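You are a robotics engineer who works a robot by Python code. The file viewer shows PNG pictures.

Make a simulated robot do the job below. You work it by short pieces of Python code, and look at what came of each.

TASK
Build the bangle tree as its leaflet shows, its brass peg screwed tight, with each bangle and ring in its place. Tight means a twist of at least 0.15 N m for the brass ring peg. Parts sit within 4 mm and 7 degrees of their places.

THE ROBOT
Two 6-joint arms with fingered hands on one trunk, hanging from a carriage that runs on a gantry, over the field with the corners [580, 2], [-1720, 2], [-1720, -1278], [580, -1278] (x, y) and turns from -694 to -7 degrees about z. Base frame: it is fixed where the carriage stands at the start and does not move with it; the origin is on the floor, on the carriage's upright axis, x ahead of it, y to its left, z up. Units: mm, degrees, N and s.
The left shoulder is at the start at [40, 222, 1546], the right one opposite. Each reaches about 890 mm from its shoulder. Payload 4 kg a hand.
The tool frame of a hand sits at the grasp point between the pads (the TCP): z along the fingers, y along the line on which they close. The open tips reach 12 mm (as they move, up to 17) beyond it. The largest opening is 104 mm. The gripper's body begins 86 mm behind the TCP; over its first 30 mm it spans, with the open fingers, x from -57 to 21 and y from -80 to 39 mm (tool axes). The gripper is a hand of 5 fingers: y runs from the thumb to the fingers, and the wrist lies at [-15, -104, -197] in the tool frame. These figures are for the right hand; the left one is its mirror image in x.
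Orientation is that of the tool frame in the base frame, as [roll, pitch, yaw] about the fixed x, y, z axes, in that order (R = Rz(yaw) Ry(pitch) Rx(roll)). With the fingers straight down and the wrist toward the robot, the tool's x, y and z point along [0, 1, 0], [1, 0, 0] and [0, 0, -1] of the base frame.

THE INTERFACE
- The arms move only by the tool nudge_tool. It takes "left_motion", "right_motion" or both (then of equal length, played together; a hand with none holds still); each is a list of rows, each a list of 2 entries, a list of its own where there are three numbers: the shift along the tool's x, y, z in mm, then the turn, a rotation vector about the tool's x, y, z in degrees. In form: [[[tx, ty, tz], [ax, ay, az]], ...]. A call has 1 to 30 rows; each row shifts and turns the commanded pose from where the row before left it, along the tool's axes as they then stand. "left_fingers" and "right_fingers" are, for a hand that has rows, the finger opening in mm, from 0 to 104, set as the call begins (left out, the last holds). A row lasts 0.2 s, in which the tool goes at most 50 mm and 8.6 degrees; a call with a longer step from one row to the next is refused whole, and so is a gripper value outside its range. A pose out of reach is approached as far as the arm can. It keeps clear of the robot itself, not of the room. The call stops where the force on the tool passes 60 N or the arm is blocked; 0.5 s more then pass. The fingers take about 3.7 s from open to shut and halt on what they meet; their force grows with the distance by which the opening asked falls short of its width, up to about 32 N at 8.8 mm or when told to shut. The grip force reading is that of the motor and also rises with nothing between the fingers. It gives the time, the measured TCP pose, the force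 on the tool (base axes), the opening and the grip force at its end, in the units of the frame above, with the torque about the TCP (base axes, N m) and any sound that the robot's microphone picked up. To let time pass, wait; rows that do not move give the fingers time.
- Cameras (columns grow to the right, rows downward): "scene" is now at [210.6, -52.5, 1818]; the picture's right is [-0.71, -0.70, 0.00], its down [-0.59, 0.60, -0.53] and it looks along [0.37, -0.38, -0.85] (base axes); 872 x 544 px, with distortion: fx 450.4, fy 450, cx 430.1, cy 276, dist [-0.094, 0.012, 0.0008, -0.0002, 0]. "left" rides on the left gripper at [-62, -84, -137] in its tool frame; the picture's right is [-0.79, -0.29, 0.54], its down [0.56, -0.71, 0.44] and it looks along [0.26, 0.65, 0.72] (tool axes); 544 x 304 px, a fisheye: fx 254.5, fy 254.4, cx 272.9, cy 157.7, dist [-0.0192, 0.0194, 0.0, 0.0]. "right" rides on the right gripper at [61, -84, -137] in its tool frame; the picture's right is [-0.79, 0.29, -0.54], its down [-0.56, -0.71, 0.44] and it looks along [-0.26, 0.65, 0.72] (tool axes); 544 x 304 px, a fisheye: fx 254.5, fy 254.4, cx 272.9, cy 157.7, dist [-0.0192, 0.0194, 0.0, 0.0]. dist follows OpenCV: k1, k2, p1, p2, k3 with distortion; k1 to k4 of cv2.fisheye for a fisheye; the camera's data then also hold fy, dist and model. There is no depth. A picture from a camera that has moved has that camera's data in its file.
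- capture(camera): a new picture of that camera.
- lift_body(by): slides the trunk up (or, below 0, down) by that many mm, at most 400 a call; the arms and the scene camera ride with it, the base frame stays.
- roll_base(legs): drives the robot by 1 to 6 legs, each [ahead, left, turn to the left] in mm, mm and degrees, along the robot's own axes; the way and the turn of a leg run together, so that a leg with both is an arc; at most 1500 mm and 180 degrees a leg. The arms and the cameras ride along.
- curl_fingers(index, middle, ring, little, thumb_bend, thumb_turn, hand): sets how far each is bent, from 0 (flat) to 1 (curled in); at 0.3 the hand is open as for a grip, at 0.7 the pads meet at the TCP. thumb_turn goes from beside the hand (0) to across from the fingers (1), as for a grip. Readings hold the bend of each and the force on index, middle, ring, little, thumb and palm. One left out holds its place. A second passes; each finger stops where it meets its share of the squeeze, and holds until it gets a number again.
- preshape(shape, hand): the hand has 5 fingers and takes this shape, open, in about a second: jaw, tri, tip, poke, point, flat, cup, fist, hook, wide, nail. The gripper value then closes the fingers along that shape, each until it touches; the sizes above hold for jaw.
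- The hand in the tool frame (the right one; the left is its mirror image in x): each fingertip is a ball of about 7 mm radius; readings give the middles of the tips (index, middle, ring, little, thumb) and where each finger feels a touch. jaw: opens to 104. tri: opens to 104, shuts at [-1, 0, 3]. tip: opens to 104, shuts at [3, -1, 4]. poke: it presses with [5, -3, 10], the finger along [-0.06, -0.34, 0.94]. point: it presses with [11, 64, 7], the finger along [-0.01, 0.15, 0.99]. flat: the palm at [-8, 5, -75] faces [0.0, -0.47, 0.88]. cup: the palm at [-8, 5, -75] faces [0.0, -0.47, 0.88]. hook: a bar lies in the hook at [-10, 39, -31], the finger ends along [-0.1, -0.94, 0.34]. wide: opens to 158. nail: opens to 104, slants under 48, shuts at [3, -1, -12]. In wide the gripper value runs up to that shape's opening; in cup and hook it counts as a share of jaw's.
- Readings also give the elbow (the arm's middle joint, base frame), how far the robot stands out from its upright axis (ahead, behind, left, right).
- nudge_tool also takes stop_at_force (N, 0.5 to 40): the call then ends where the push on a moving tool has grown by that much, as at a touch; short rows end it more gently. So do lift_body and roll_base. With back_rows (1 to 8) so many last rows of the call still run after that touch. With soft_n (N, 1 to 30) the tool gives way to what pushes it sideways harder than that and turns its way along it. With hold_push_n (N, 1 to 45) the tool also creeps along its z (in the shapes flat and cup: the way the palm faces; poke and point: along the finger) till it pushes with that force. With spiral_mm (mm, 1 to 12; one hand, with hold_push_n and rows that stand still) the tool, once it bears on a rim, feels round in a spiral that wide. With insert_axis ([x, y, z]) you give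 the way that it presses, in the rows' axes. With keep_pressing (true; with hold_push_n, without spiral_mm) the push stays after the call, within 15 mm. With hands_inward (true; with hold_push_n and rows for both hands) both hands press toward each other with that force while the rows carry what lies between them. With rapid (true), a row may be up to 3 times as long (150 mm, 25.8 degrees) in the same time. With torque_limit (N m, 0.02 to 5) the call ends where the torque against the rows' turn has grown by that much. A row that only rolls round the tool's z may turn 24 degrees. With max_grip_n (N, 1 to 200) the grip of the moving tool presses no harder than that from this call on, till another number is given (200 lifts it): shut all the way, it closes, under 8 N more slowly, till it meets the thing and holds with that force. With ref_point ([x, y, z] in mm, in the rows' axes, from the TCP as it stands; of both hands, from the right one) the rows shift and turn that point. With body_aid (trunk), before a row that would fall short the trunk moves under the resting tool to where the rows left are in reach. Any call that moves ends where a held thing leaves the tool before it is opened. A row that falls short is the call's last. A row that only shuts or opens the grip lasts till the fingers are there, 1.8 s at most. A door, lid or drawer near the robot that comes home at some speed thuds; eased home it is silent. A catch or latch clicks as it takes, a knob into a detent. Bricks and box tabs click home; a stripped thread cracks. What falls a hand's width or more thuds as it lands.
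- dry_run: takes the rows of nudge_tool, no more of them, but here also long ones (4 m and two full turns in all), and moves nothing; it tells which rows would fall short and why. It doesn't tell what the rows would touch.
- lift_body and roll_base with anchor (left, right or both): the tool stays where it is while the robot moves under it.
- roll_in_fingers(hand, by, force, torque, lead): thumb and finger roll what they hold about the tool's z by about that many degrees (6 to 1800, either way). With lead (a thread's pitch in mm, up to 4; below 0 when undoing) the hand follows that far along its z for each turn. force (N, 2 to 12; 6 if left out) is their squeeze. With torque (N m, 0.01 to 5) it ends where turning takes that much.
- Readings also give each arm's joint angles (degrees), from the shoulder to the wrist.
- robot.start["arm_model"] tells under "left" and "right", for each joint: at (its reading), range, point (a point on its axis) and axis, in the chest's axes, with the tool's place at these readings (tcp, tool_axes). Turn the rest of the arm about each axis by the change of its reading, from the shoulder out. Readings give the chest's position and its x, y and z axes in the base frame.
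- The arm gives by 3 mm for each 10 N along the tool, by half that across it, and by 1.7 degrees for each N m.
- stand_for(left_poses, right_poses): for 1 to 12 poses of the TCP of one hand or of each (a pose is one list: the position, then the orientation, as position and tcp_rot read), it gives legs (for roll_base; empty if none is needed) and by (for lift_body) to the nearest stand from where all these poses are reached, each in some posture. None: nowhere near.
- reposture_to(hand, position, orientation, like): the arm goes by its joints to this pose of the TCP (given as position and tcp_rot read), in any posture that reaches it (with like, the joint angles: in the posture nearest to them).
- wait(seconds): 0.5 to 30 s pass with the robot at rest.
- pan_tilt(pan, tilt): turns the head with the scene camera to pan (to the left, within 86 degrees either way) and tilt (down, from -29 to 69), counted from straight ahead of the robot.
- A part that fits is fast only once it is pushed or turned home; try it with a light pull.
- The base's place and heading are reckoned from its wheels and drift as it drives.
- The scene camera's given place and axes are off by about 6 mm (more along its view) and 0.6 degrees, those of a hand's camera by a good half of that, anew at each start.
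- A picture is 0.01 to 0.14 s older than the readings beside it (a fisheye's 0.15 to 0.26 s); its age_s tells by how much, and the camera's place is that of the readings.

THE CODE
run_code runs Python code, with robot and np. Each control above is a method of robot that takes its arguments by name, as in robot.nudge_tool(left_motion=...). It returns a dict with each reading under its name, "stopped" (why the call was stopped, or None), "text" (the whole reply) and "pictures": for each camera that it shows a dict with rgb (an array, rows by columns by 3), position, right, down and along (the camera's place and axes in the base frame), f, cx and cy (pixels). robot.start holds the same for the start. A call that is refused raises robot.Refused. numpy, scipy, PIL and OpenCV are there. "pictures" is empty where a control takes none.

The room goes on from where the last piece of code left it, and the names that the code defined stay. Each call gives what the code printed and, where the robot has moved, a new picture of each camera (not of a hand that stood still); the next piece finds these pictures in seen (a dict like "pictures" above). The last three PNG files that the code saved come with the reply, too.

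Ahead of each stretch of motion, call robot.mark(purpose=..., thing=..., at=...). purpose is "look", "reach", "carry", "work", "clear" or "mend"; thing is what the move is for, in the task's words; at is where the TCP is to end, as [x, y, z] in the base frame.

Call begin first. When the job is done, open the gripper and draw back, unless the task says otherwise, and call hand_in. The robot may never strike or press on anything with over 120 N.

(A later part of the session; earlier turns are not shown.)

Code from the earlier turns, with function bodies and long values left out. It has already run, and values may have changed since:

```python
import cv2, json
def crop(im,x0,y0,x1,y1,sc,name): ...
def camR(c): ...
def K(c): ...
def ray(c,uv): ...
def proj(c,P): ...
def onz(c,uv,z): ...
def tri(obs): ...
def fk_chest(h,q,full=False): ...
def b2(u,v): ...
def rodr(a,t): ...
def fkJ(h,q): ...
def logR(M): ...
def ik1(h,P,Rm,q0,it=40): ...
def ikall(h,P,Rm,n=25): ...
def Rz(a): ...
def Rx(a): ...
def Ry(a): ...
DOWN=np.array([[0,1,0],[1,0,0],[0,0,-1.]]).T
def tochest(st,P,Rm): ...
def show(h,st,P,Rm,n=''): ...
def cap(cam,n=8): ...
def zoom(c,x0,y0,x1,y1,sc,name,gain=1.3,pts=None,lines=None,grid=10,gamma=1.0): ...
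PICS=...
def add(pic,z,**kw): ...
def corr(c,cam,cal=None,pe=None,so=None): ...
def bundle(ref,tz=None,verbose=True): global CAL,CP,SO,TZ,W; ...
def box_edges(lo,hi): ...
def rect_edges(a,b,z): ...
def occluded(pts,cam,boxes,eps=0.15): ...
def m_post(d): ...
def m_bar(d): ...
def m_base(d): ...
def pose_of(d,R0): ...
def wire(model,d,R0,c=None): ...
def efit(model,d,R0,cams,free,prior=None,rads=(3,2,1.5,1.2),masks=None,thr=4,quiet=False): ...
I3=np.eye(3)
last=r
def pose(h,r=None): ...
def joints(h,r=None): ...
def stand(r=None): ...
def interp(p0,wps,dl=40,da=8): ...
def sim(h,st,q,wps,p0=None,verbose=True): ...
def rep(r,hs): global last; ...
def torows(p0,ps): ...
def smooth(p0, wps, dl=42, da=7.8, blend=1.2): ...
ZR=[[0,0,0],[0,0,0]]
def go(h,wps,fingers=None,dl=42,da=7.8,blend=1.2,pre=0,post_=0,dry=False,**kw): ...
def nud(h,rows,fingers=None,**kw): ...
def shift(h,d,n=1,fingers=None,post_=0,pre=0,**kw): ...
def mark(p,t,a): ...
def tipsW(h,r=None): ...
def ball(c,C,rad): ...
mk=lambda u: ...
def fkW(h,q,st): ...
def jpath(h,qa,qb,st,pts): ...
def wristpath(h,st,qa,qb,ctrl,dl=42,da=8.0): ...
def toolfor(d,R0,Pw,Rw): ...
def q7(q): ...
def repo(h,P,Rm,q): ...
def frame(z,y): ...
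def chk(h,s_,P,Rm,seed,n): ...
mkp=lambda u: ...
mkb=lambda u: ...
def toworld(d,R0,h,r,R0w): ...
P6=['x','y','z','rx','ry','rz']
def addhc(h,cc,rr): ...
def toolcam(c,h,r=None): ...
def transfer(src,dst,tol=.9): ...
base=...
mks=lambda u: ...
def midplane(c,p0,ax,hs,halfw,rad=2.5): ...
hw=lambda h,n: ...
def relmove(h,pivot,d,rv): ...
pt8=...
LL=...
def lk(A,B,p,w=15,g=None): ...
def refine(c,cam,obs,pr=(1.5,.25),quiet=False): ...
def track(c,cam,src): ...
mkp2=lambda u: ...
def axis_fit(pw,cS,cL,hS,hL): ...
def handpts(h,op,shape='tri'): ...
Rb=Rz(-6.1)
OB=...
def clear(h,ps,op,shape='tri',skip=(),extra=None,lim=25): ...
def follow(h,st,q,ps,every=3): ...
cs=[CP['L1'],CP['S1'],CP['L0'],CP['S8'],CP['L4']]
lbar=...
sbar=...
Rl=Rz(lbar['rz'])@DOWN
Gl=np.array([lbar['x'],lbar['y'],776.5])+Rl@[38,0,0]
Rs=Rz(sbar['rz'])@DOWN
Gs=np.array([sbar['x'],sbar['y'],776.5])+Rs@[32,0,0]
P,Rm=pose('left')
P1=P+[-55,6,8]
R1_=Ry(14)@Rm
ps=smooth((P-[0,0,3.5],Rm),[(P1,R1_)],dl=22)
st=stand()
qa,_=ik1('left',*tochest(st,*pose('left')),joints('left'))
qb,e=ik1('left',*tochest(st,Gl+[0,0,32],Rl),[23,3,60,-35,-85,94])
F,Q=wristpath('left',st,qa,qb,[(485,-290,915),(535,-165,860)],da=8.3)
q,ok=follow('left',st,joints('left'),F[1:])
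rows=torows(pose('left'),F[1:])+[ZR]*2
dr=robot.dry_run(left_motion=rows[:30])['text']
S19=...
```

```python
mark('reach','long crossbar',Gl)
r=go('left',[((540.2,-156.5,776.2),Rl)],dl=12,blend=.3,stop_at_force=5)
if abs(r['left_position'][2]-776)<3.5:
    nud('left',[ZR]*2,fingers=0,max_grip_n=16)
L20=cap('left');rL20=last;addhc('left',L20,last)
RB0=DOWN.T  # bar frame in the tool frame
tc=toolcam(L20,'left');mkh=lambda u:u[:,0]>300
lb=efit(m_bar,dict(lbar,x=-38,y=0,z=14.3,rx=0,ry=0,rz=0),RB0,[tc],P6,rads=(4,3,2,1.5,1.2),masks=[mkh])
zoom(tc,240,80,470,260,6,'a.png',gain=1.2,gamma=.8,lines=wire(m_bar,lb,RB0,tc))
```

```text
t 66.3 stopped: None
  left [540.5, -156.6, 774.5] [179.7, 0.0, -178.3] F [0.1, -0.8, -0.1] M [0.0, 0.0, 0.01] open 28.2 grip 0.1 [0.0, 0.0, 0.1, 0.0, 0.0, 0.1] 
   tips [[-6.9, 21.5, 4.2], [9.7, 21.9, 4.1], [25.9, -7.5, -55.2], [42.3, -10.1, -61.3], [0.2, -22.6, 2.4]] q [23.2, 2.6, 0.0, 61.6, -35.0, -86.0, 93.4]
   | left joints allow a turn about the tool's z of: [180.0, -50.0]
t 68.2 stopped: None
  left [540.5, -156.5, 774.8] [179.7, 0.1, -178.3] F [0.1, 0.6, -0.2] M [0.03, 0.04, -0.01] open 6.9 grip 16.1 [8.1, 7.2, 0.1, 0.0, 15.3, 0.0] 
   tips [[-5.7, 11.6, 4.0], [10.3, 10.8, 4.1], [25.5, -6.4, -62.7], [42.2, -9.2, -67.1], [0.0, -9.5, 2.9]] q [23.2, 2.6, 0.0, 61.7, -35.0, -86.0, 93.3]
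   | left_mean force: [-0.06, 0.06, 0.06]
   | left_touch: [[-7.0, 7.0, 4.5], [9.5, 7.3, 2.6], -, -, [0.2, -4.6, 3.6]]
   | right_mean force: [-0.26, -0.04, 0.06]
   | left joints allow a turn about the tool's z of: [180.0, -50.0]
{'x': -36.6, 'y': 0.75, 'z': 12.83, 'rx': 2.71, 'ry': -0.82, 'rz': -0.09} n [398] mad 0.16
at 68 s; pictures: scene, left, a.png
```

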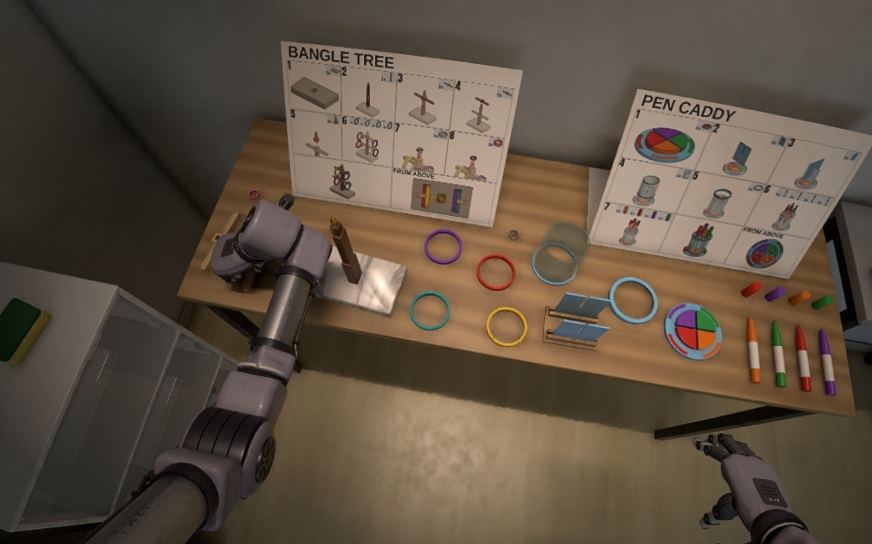

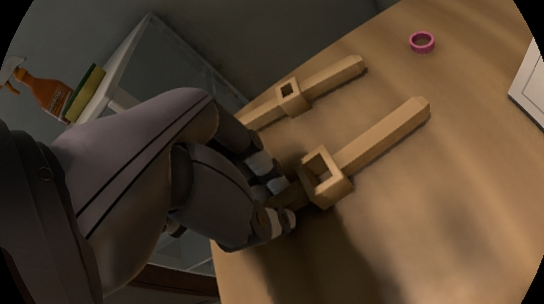

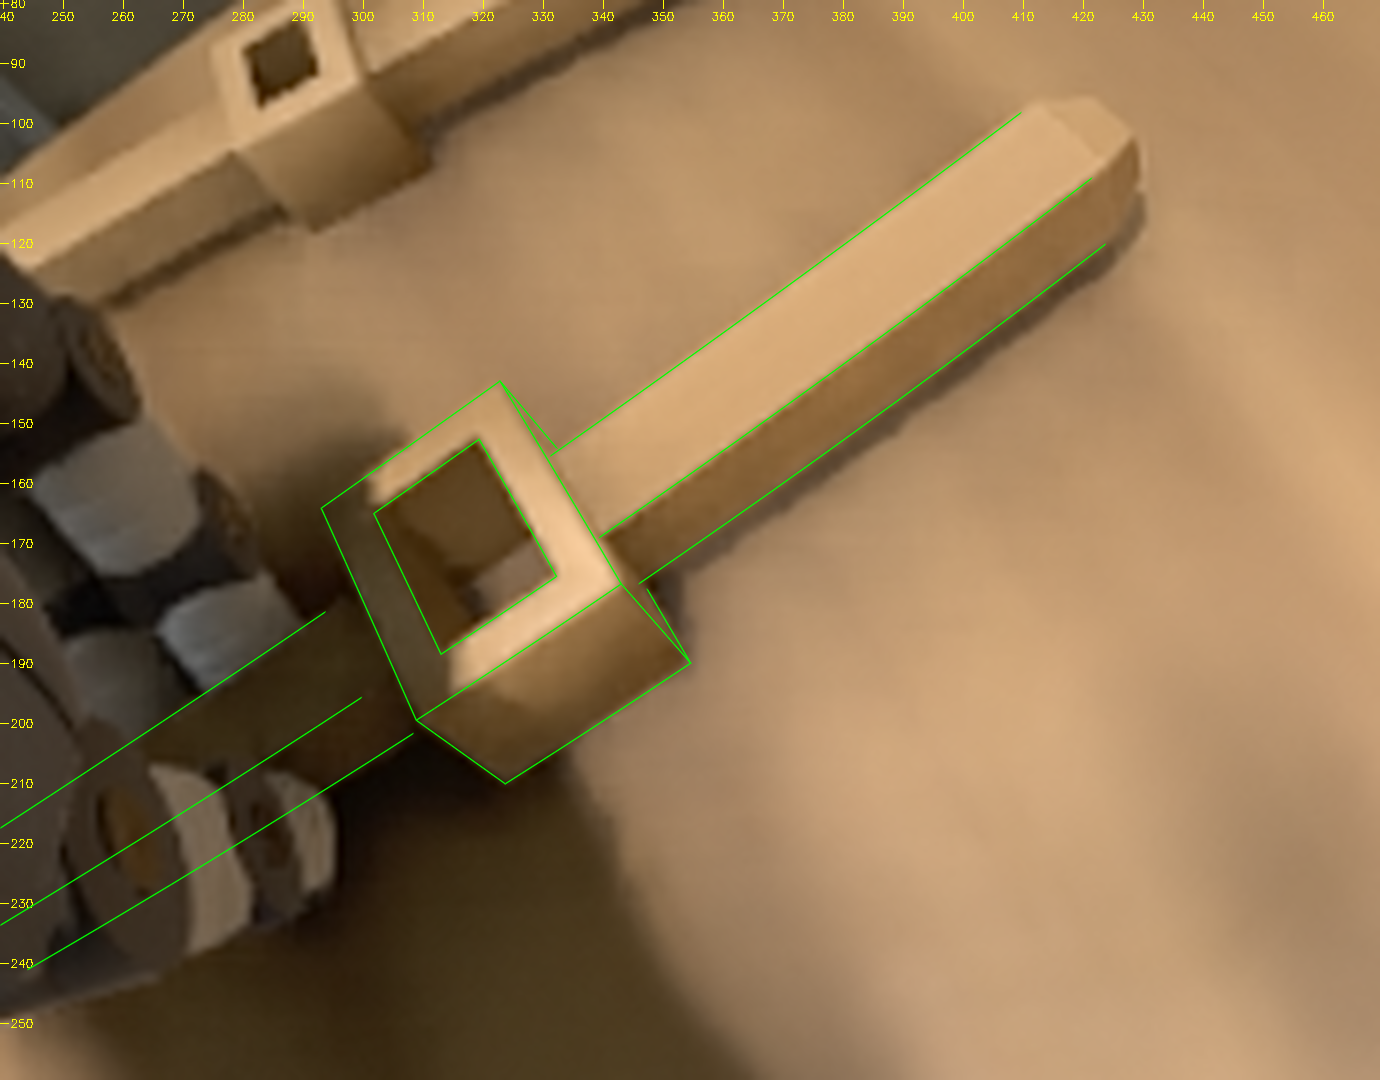

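```python
cS=refine(S19,'scene',track(S19,'scene','S8'))
ps_=dict(pt8,x=550.4,y=-360.9,z=766.3,rx=0,ry=0,rz=-6.1)
ps_=efit(m_post,ps_,I3,[cS],['x','y','rx','ry'],rads=(3,2,1.5,1.2),prior=dict(x=.3,y=.3))
zoom(cS,315,205,385,295,10,'a.png',gain=1.4,gamma=.8,lines=wire(m_post,ps_,I3,cS))
p0,Rw=pose_of(ps_,I3);top=p0+Rw[:,2]*211.5;print('top',top)
T=toolfor(lb,RB0,(top[0],top[1],994),Rb);print(T[0])
P,Rm=pose('left')
wps=[(P+[0,0,40],Rm,30),((545,-185,960),Rz(-55)@Rm),(T[0]+[0,100,12],Rz(15)@T[1]),(T[0],T[1],30)]
ps=smooth((P,Rm),wps);barS=[(x,0,3,9) for x in range(-115,45,10)]+[(-37,y,5,11) for y in(-8,8)]
q,ok=follow('left',stand(),joints('left'),ps);clear('left',ps[1:],12,skip=['lbar'],extra=barS)
go('left',wps,dry=True)
```

```text
transferred 7
pose fix [-0.56  0.62  0.1  -0.03  0.04  0.05] n 7 rms 0.24
{'x': 550.21, 'y': -360.92, 'rx': -0.33, 'ry': 0.28} n [149] mad 0.11
top [ 551.25 -359.71  977.79]
[ 553.81 -323.36 1007.3 ]
end [  22.   -6.  117.   -3. -100.   -8.] min [  17.   -6.   64.  -35. -100.   -8.] max [ 23.  10. 117.   3. -88.  92.] err 0.000 sv 0.32 maxstep 9
clearance 16 rows {'post': (4.4, 15, [-37.0, -8.0, 5.0])}
17 every row is in reach
left fingertips at the last pose, as now bent (base frame): [[564.0, -330.0, 1003.0], [566.0, -314.0, 1004.0], [547.0, -297.0, 1070.0], [546.0, -281.0, 1074.0], [544.0, -322.0, 1004.0]]
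at 68 s; pictures: scene, a.png
```

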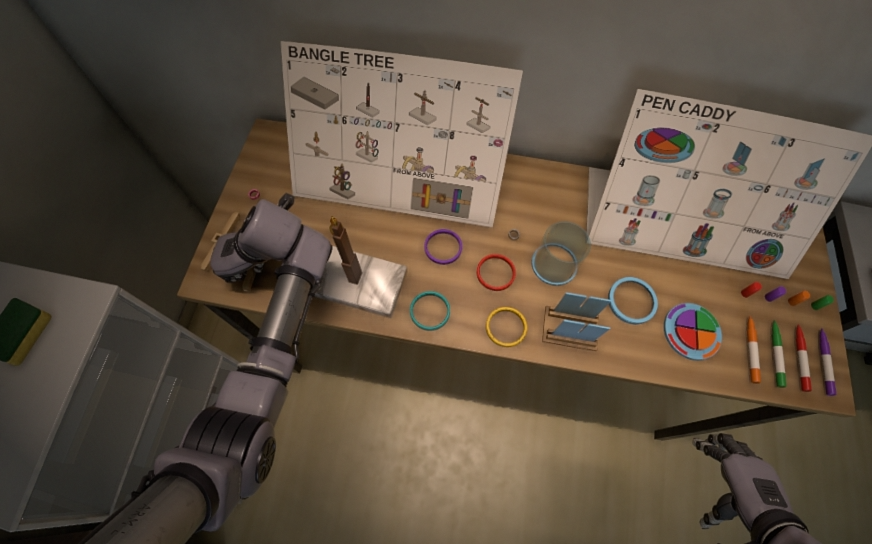

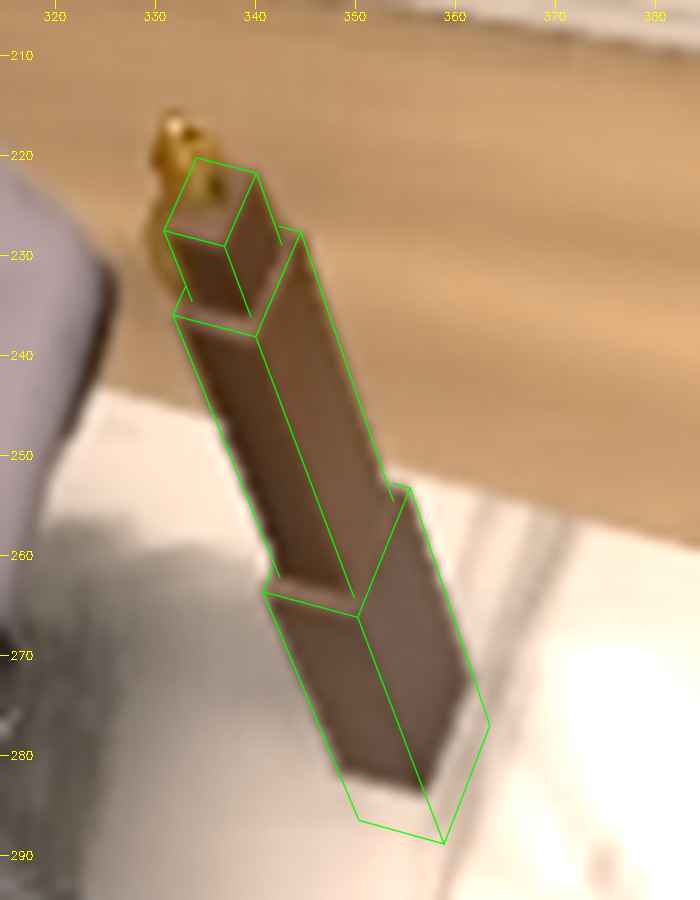

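```python
mark('carry','long crossbar',T[0])
go('left',wps,post_=2)
L21=cap('left');S21=cap('scene');rL21=last;addhc('left',L21,last)
tc=toolcam(L21,'left');lb=efit(m_bar,lb,RB0,[tc],P6,rads=(5,4,3,2,1.5,1.2),masks=[mkh])
def worldcam(c,h,r=None):
    c=toolcam(c,h);P,Rm=pose(h,r);Rc=Rm@camR(c);c.update(position=P+Rm@c['position'],right=Rc[:,0],down=Rc[:,1],along=Rc[:,2]);return c
c=worldcam(L21,'left');lw=toworld(lb,RB0,'left',last,I3);print({k:round(float(lw[k]),2) for k in P6})
zoom(c,250,80,470,304,6,'a.png',gain=1.2,gamma=.8,lines=wire(m_bar,lw,I3,c)+wire(m_post,ps_,I3,c)+wire(m_base,base,I3))
```

```text
t 72.3 stopped: None
  left [554.1, -323.2, 1006.9] [177.6, -0.9, 83.8] F [0.6, -1.3, 0.5] M [0.01, 0.02, 0.0] open 6.9 grip 16.2 [8.0, 7.4, 0.0, 0.0, 15.5, 0.0] 
   tips [[-5.7, 11.6, 4.0], [10.3, 10.8, 4.1], [26.6, -4.6, -64.4], [43.4, -8.5, -70.6], [0.0, -9.5, 2.9]] q [22.5, -6.4, 0.0, 116.6, -2.8, -99.8, -7.8]
   | left_mean force: [0.04, -0.06, -0.61]
   | left_touch: [[-6.6, 7.4, 4.0], [10.3, 6.8, 3.9], -, -, [0.1, -4.4, 3.5]]
   | right_mean force: [0.1, -0.08, 0.01]
   | left joints allow a turn about the tool's z of: [70.0, -10.0]
{'x': -36.42, 'y': 0.78, 'z': 12.6, 'rx': 2.31, 'ry': 0.21, 'rz': -0.79} n [402] mad 0.18
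{'x': 551.49, 'y': -359.35, 'z': 993.78, 'rx': 1.09, 'ry': -0.21, 'rz': -5.41}
at 72 s; pictures: scene, left, a.png
```

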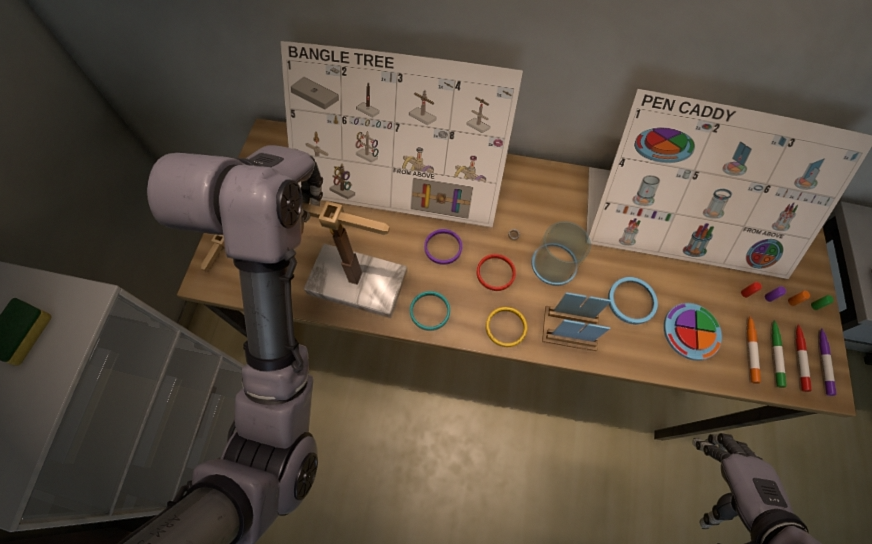

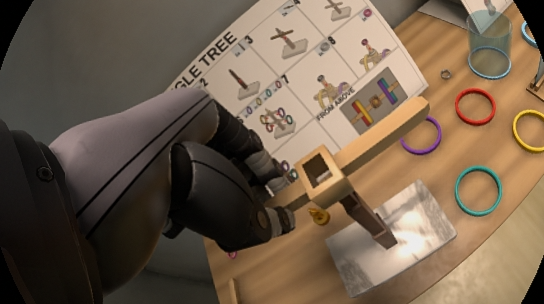

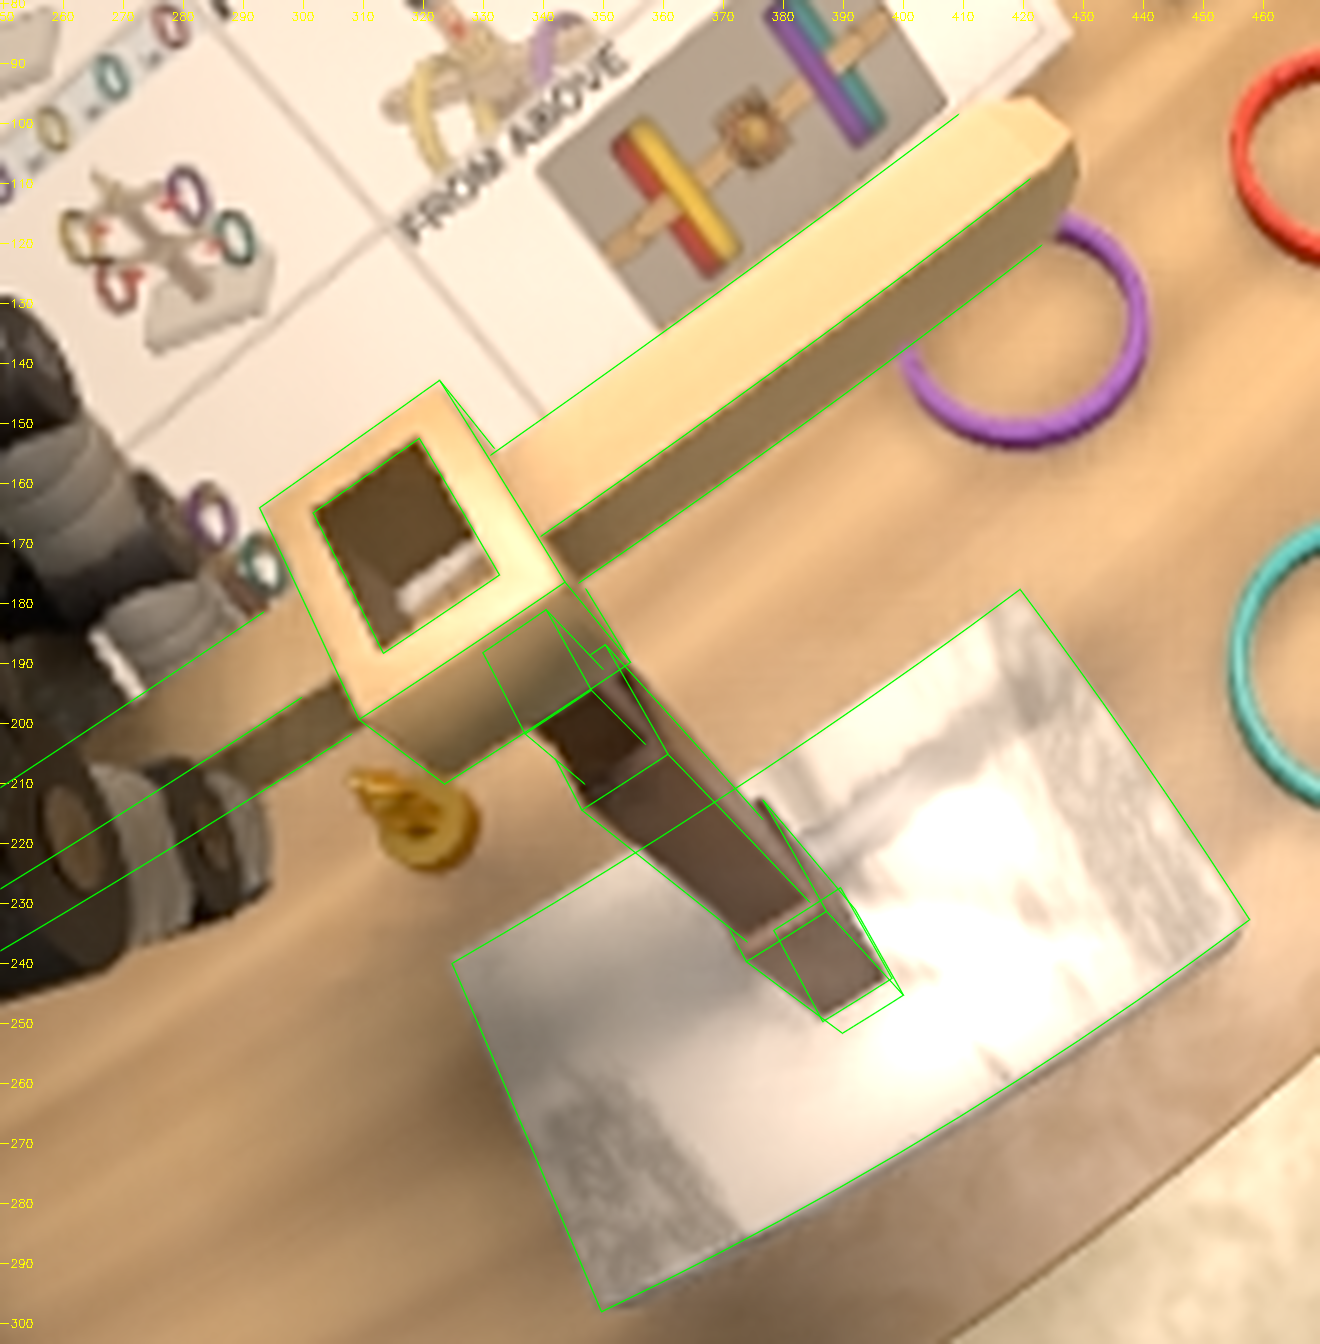

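```python
PICS['S19']=(S19,'scene',2)
zs19=zoom(S19,170,30,570,350,4,'b.png',gain=1.2,grid=20)
cS=refine(S21,'scene',track(S21,'scene','S8'))
lw=efit(m_bar,lw,I3,[c,cS],P6,rads=(2,1.5,1.2),masks=[mkh,lambda u:u[:,0]>322])
ps2=efit(m_post,ps_,I3,[c,cS],['x','y','z','rx','ry','rz'],rads=(2,1.5,1.2),masks=[lambda u:u[:,1]>212-(u[:,0]-324)*.66,lambda u:u[:,1]>233],prior=dict(z=1))
p0,Rw=pose_of(ps2,I3);print(p0+Rw[:,2]*190,p0+Rw[:,2]*100)
zoom(cS,300,190,400,295,10,'a.png',gain=1.4,gamma=.8,lines=wire(m_post,ps2,I3,cS)+wire(m_bar,lw,I3,cS))
```

```text
transferred 6
pose fix [-0.63  0.37  0.21 -0.03  0.04  0.04] n 6 rms 0.21
{'x': 550.48, 'y': -359.42, 'z': 995.14, 'rx': 1.01, 'ry': -0.04, 'rz': -5.47} n [400, 171] mad 0.20
{'x': 551.88, 'y': -360.2, 'z': 769.32, 'rx': 0.2, 'ry': -0.67, 'rz': -6.25} n [171, 111] mad 0.11
[ 549.67 -360.86  959.31] [ 550.71 -360.55  869.31]
at 72 s; pictures: b.png, a.png
```

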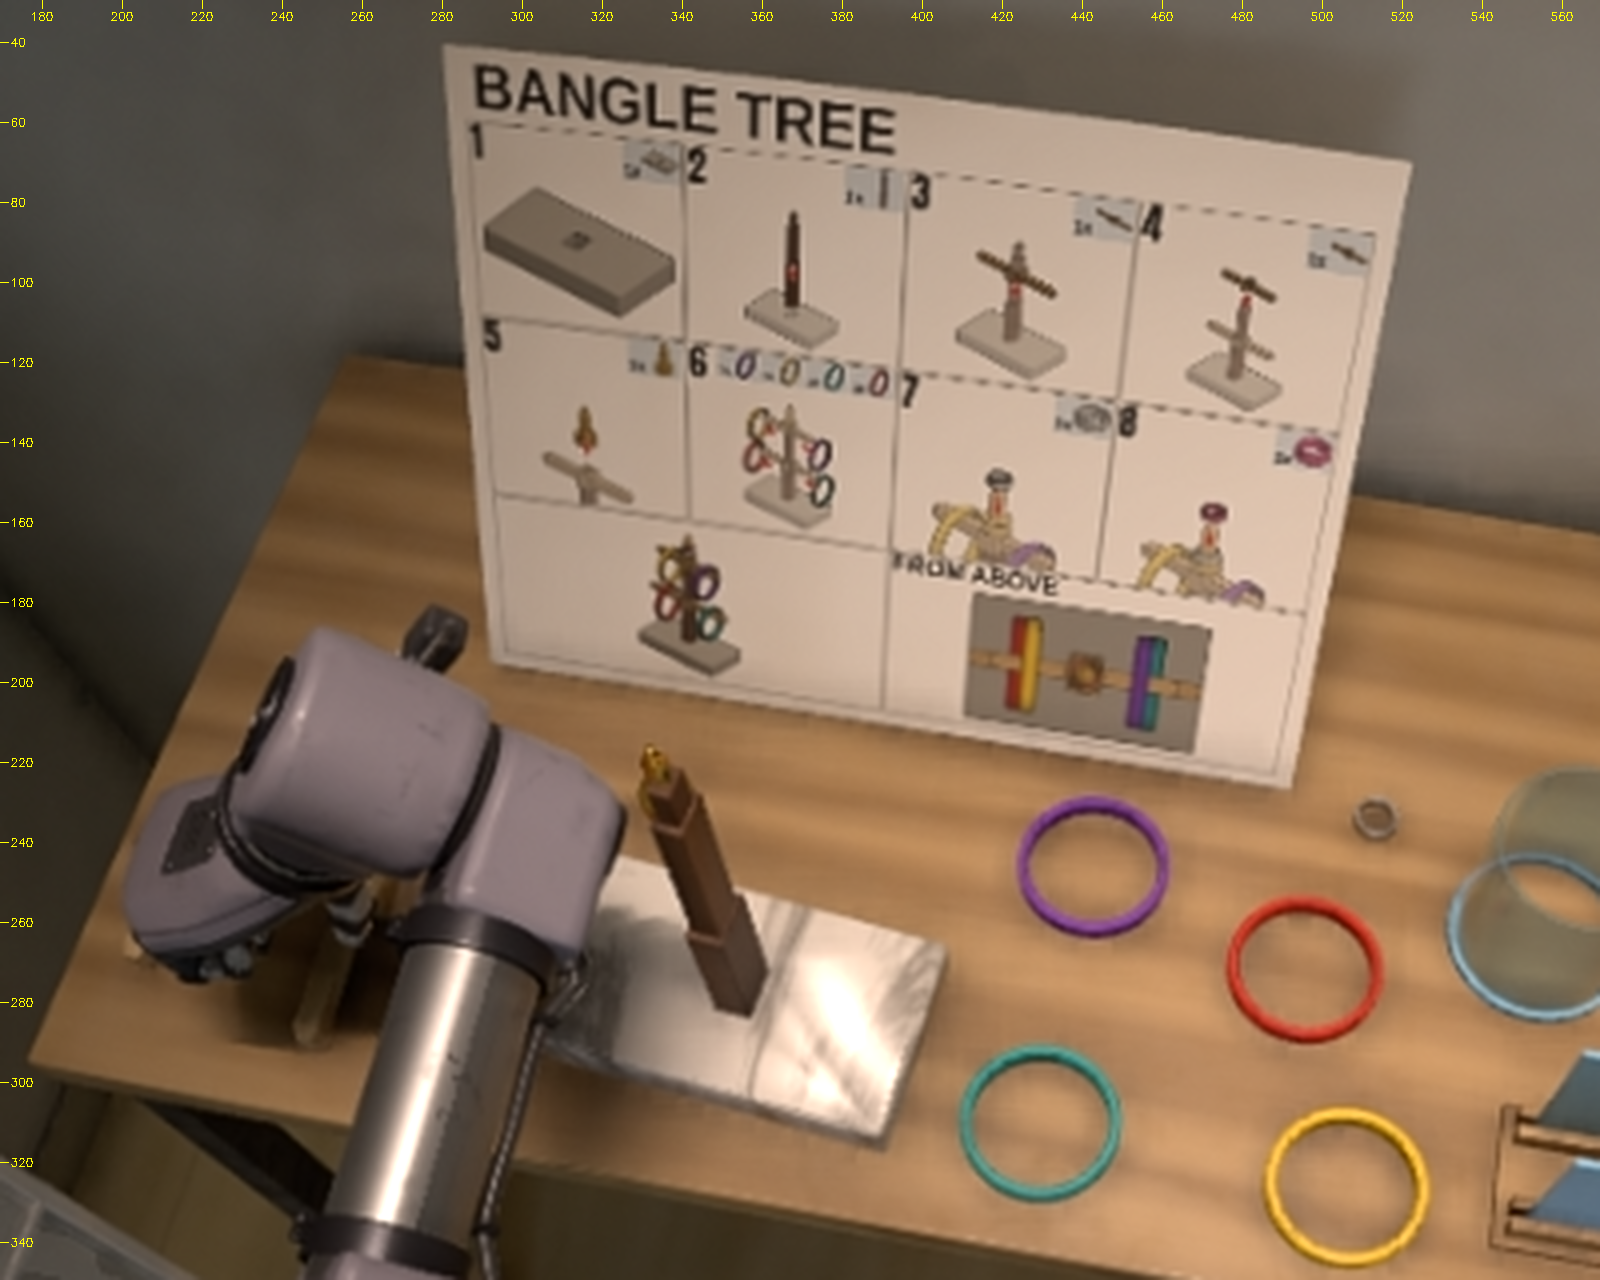

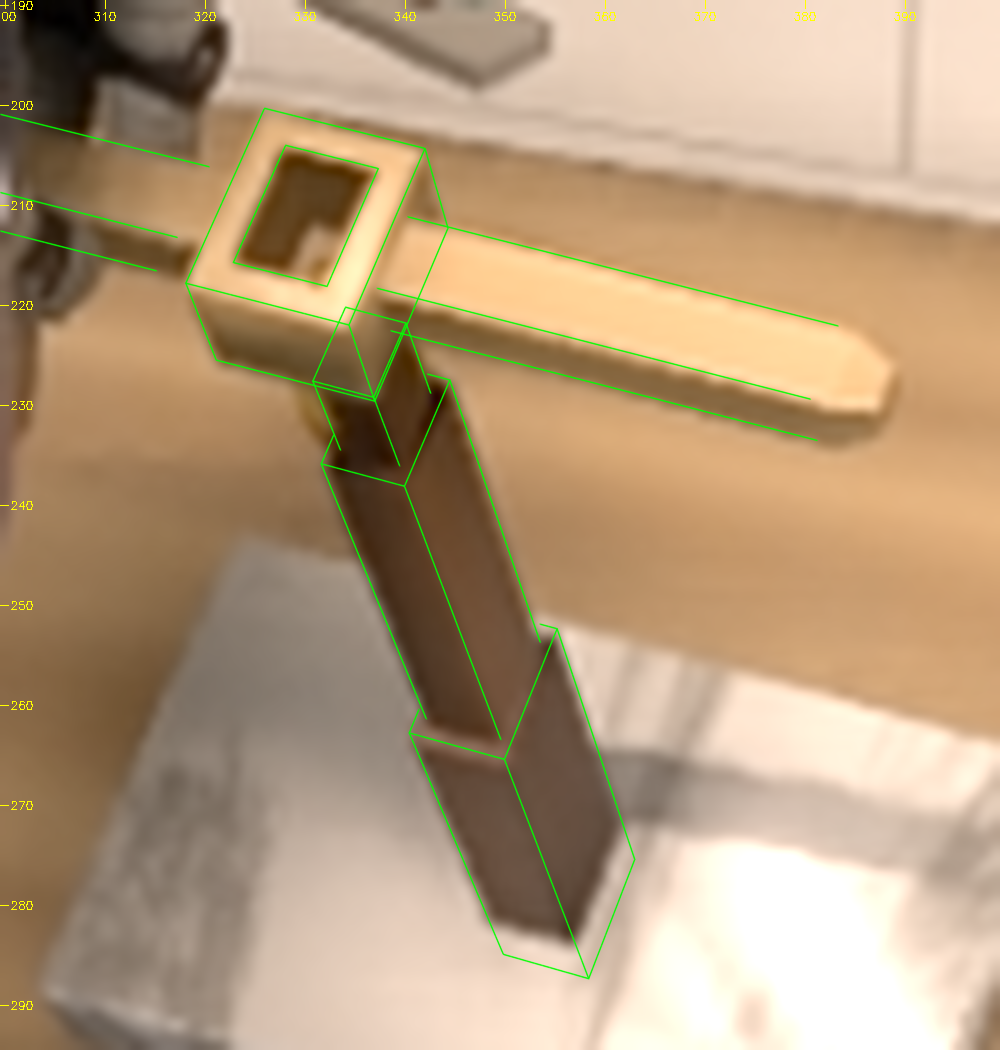

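```python
T1=relmove('left',(551.2,-359.1,994),(0,-1.0,-10),(-0.8,0,-0.7))
ps=[T1]+[(T1[0]-[0,0,d],T1[1]) for d in (8,16,22,25,27,29,31,34,38,43)]
mark('carry','long crossbar',(553,-324,879))
r=nud('left',torows(pose('left'),ps)+[ZR],stop_at_force=2.5)
L22=cap('left');S22=cap('scene')
zoom(L22,270,120,400,250,8,'a.png',gain=1.2,gamma=.8)
```

```text
t 75.2 stopped: stopped in row 9 (left hand): the force on the tool changed by as much as was asked; the commanded pose now lies on the row's line, as far along as the tool got
  left [555.1, -323.6, 966.9] [177.5, 0.1, 82.9] F [-0.3, 1.1, 0.9] M [-0.1, 0.03, -0.01] open 7.4 grip 15.9 [8.9, 6.9, 0.1, 0.0, 15.7, 0.0] 
   tips [[-5.7, 11.6, 4.0], [10.3, 10.8, 4.1], [26.8, -4.0, -66.3], [43.3, -6.9, -70.0], [0.0, -9.5, 2.9]] q [18.0, -5.0, 0.0, 114.4, 0.1, -93.2, -7.4]
   | left_touch: [[-7.1, 7.2, 3.1], [10.6, 6.8, 4.1], -, -, [0.4, -4.8, 3.0]]
   | left joints allow a turn about the tool's z of: [80.0, -10.0]
   | stopped in row 9 (left hand): the force on the tool changed by as much as was asked; the commanded pose now lies on the row's line, as far along as the tool got
at 75 s; pictures: scene, left, a.png
```

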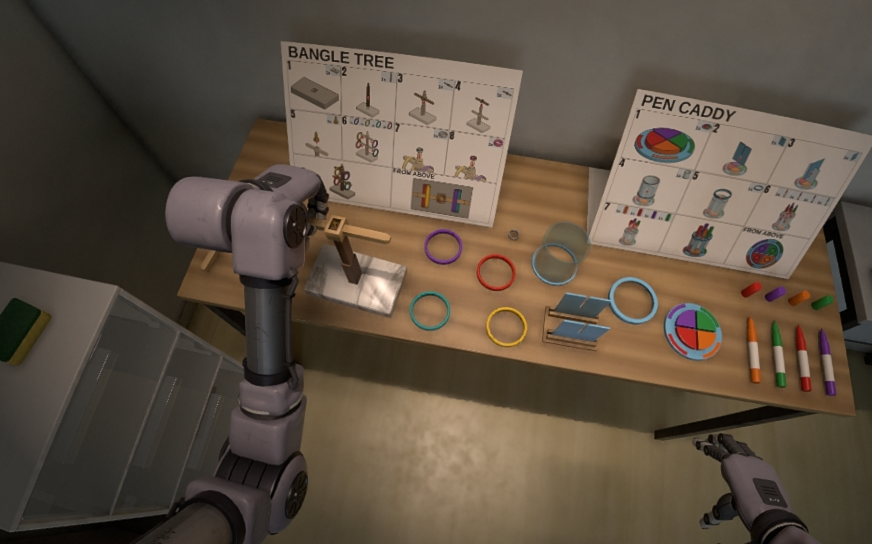

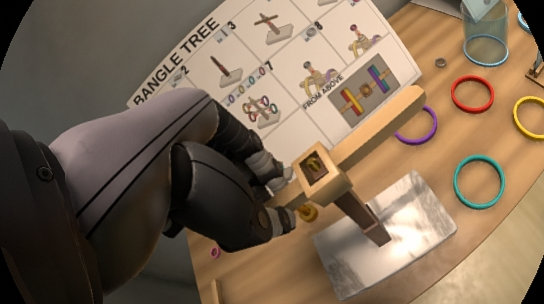

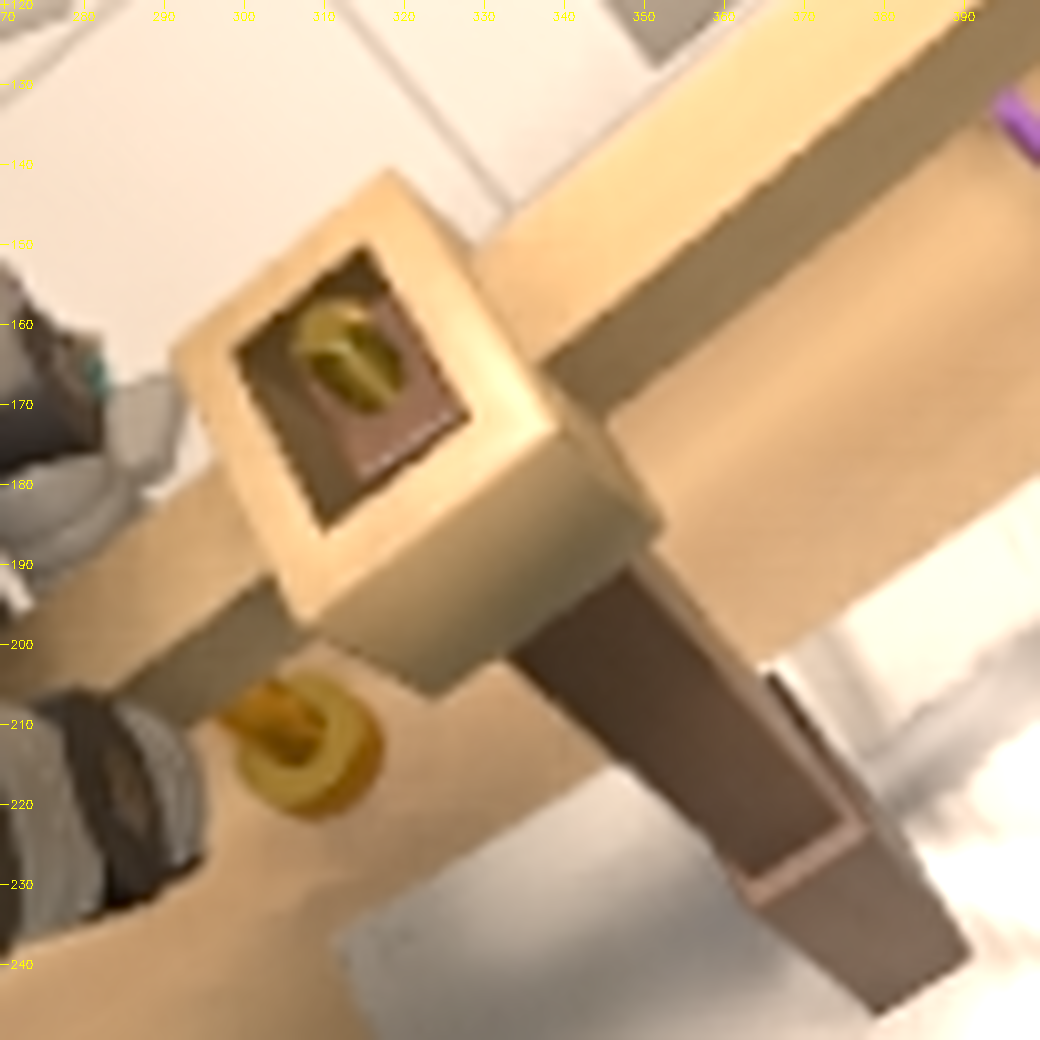

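```python
tc=toolcam(L22,'left');lb2=efit(m_bar,dict(lb,ry=-5,z=9.5,x=-37.2),RB0,[tc],P6,rads=(5,4,3,2,1.5,1.2),masks=[mkh])
c=worldcam(L22,'left');lw=toworld(lb2,RB0,'left',last,I3);print({k:round(float(lw[k]),2) for k in P6})
from matplotlib.path import Path
```

```text
{'x': -37.53, 'y': 1.17, 'z': 9.2, 'rx': 3.08, 'ry': -5.02, 'rz': -1.49} n [400] mad 0.19
{'x': 552.02, 'y': -361.05, 'z': 957.82, 'rx': -5.0, 'ry': 1.21, 'rz': -5.72}
Traceback (most recent call last):
  File "code69", line 4, in <module>
    from matplotlib.path import Path
ModuleNotFoundError: No module named 'matplotlib'
at 75 s; pictures: none, as the robot has not moved
```

```python
def inpoly(u,poly,m=0): return np.array([cv2.pointPolygonTest(np.float32(poly),(float(a),float(b)),True)>m for a,b in u])
hole=[(315.3,150),(328.3,171.3),(310,186.4),(298.4,163.4)]
mpo=lambda u:(u[:,1]>209.5-(u[:,0]-324)*.72)|inpoly(u,hole,1.5)
def circ(C,r,ax=(0,0,1)):
    ax=np.array(ax,float);a=np.cross(ax,[.3,.9,.1]);a/=np.linalg.norm(a);b=np.cross(ax,a);t=np.linspace(0,2*np.pi,48);return np.array(C)+r*(np.outer(np.cos(t),a)+np.outer(np.sin(t),b))
ps3=efit(m_post,dict(ps_,x=550.6,y=-360.5),I3,[c],['x','y','z','rx','ry','rz'],rads=(2.5,2,1.5,1.2),masks=[mpo],prior=dict(z=.3))
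p0,Rw=pose_of(ps3,I3);print(p0+Rw[:,2]*190.3,p0+Rw[:,2]*211.5)
pb,Rbb=pose_of(lw,I3);print('post shoulder in bar frame',Rbb.T@(p0+Rw[:,2]*190.3-pb))
zoom(c,280,130,400,250,10,'a.png',gain=1.2,gamma=.8,lines=wire(m_bar,lw,I3,c)+wire(m_post,ps3,I3,c)+[circ(p0+Rw[:,2]*h,2.9) for h in (211.5,220.5)])
```

```text
{'x': 551.56, 'y': -360.61, 'z': 766.3, 'rx': 0.18, 'ry': -0.12, 'rz': -6.19} n [172] mad 0.12
[ 551.15 -361.22  956.6 ] [ 551.1  -361.28  977.8 ]
post shoulder in bar frame [-0.83 -0.14 -1.25]
at 75 s; pictures: a.png
```

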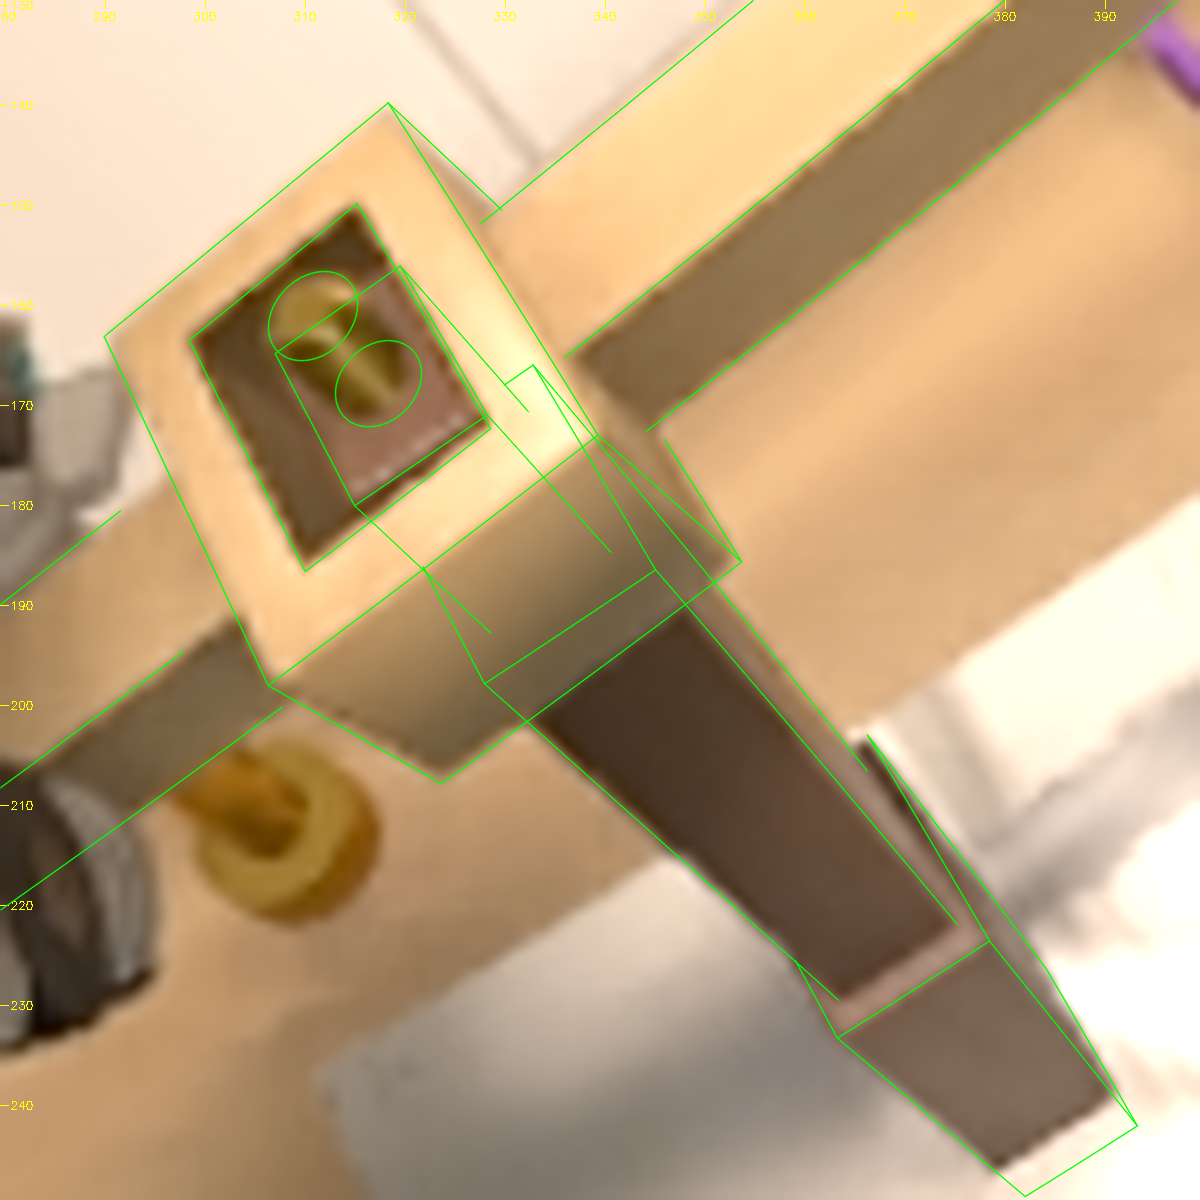

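```python
T1=relmove('left',pb,(-1.1,-0.2,1.2),(5.0,-1.0,-0.3))
ps=smooth(pose('left'),[T1],10,3,.3)+[(T1[0]-[0,0,d],T1[1]) for d in (1,2,3,4,5.5,7.5,10)]
r=nud('left',torows(pose('left'),ps)+[ZR]*2,stop_at_force=2)
def barlook(lb,name='a.png'):
    global c,lw,pb,ps3,LL
    LL=cap('left');tc=toolcam(LL,'left');lb=efit(m_bar,lb,RB0,[tc],P6,rads=(6,5,4,3,2,1.5,1.2),masks=[mkh])
    c=worldcam(LL,'left');lw=toworld(lb,RB0,'left',last,I3);print({k:round(float(lw[k]),2) for k in P6})
    ps3=efit(m_post,ps3,I3,[c],['x','y','rx','ry','rz'],rads=(2.5,2,1.5,1.2),masks=[lambda u:(u[:,1]>213-(u[:,0]-324)*.72)],prior=dict(rz=.5))
    p0,Rw=pose_of(ps3,I3);pb,Rbb=pose_of(lw,I3);print('post axis at hub bottom',Rbb.T@(p0+Rw[:,2]*(pb[2]-p0[2])-pb))
    zoom(c,260,100,400,250,8,name,gain=1.2,gamma=.8,lines=wire(m_bar,lw,I3,c)+wire(m_post,ps3,I3,c));return lb
lb2=barlook(lb2)
```

```text
t 77.6 stopped: stopped in row 9 (left hand): the force on the tool changed by as much as was asked; the commanded pose now lies on the row's line, as far along as the tool got
  left [553.8, -325.9, 967.8] [177.1, -5.0, 82.9] F [-0.6, -0.3, 0.6] M [-0.01, -0.01, 0.04] open 7.4 grip 15.8 [9.0, 6.9, 0.0, 0.1, 16.0, 0.0] 
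   tips [[-5.7, 11.6, 4.0], [10.3, 10.8, 4.1], [27.2, -3.2, -65.3], [43.3, -6.9, -70.0], [0.0, -9.5, 2.9]] q [17.7, -9.3, 0.0, 114.1, -7.8, -91.4, -12.6]
   | left_touch: [[-5.4, 7.2, 3.4], [10.3, 7.7, 3.3], -, -, [0.1, -5.5, 2.5]]
   | left joints allow a turn about the tool's z of: [70.0, 0.0]
   | stopped in row 9 (left hand): the force on the tool changed by as much as was asked; the commanded pose now lies on the row's line, as far along as the tool got
{'x': -37.4, 'y': 0.35, 'z': 6.62, 'rx': 4.58, 'ry': -8.55, 'rz': -0.52} n [375] mad 0.16
{'x': 549.94, 'y': -362.38, 'z': 957.97, 'rx': -3.3, 'ry': 2.12, 'rz': -6.72}
{'x': 553.89, 'y': -361.41, 'rx': 0.44, 'ry': -1.85, 'rz': -6.24} n [153] mad 0.09
post axis at hub bottom [-2.17 -0.75 -0.22]
at 78 s; pictures: scene, left, a.png
```

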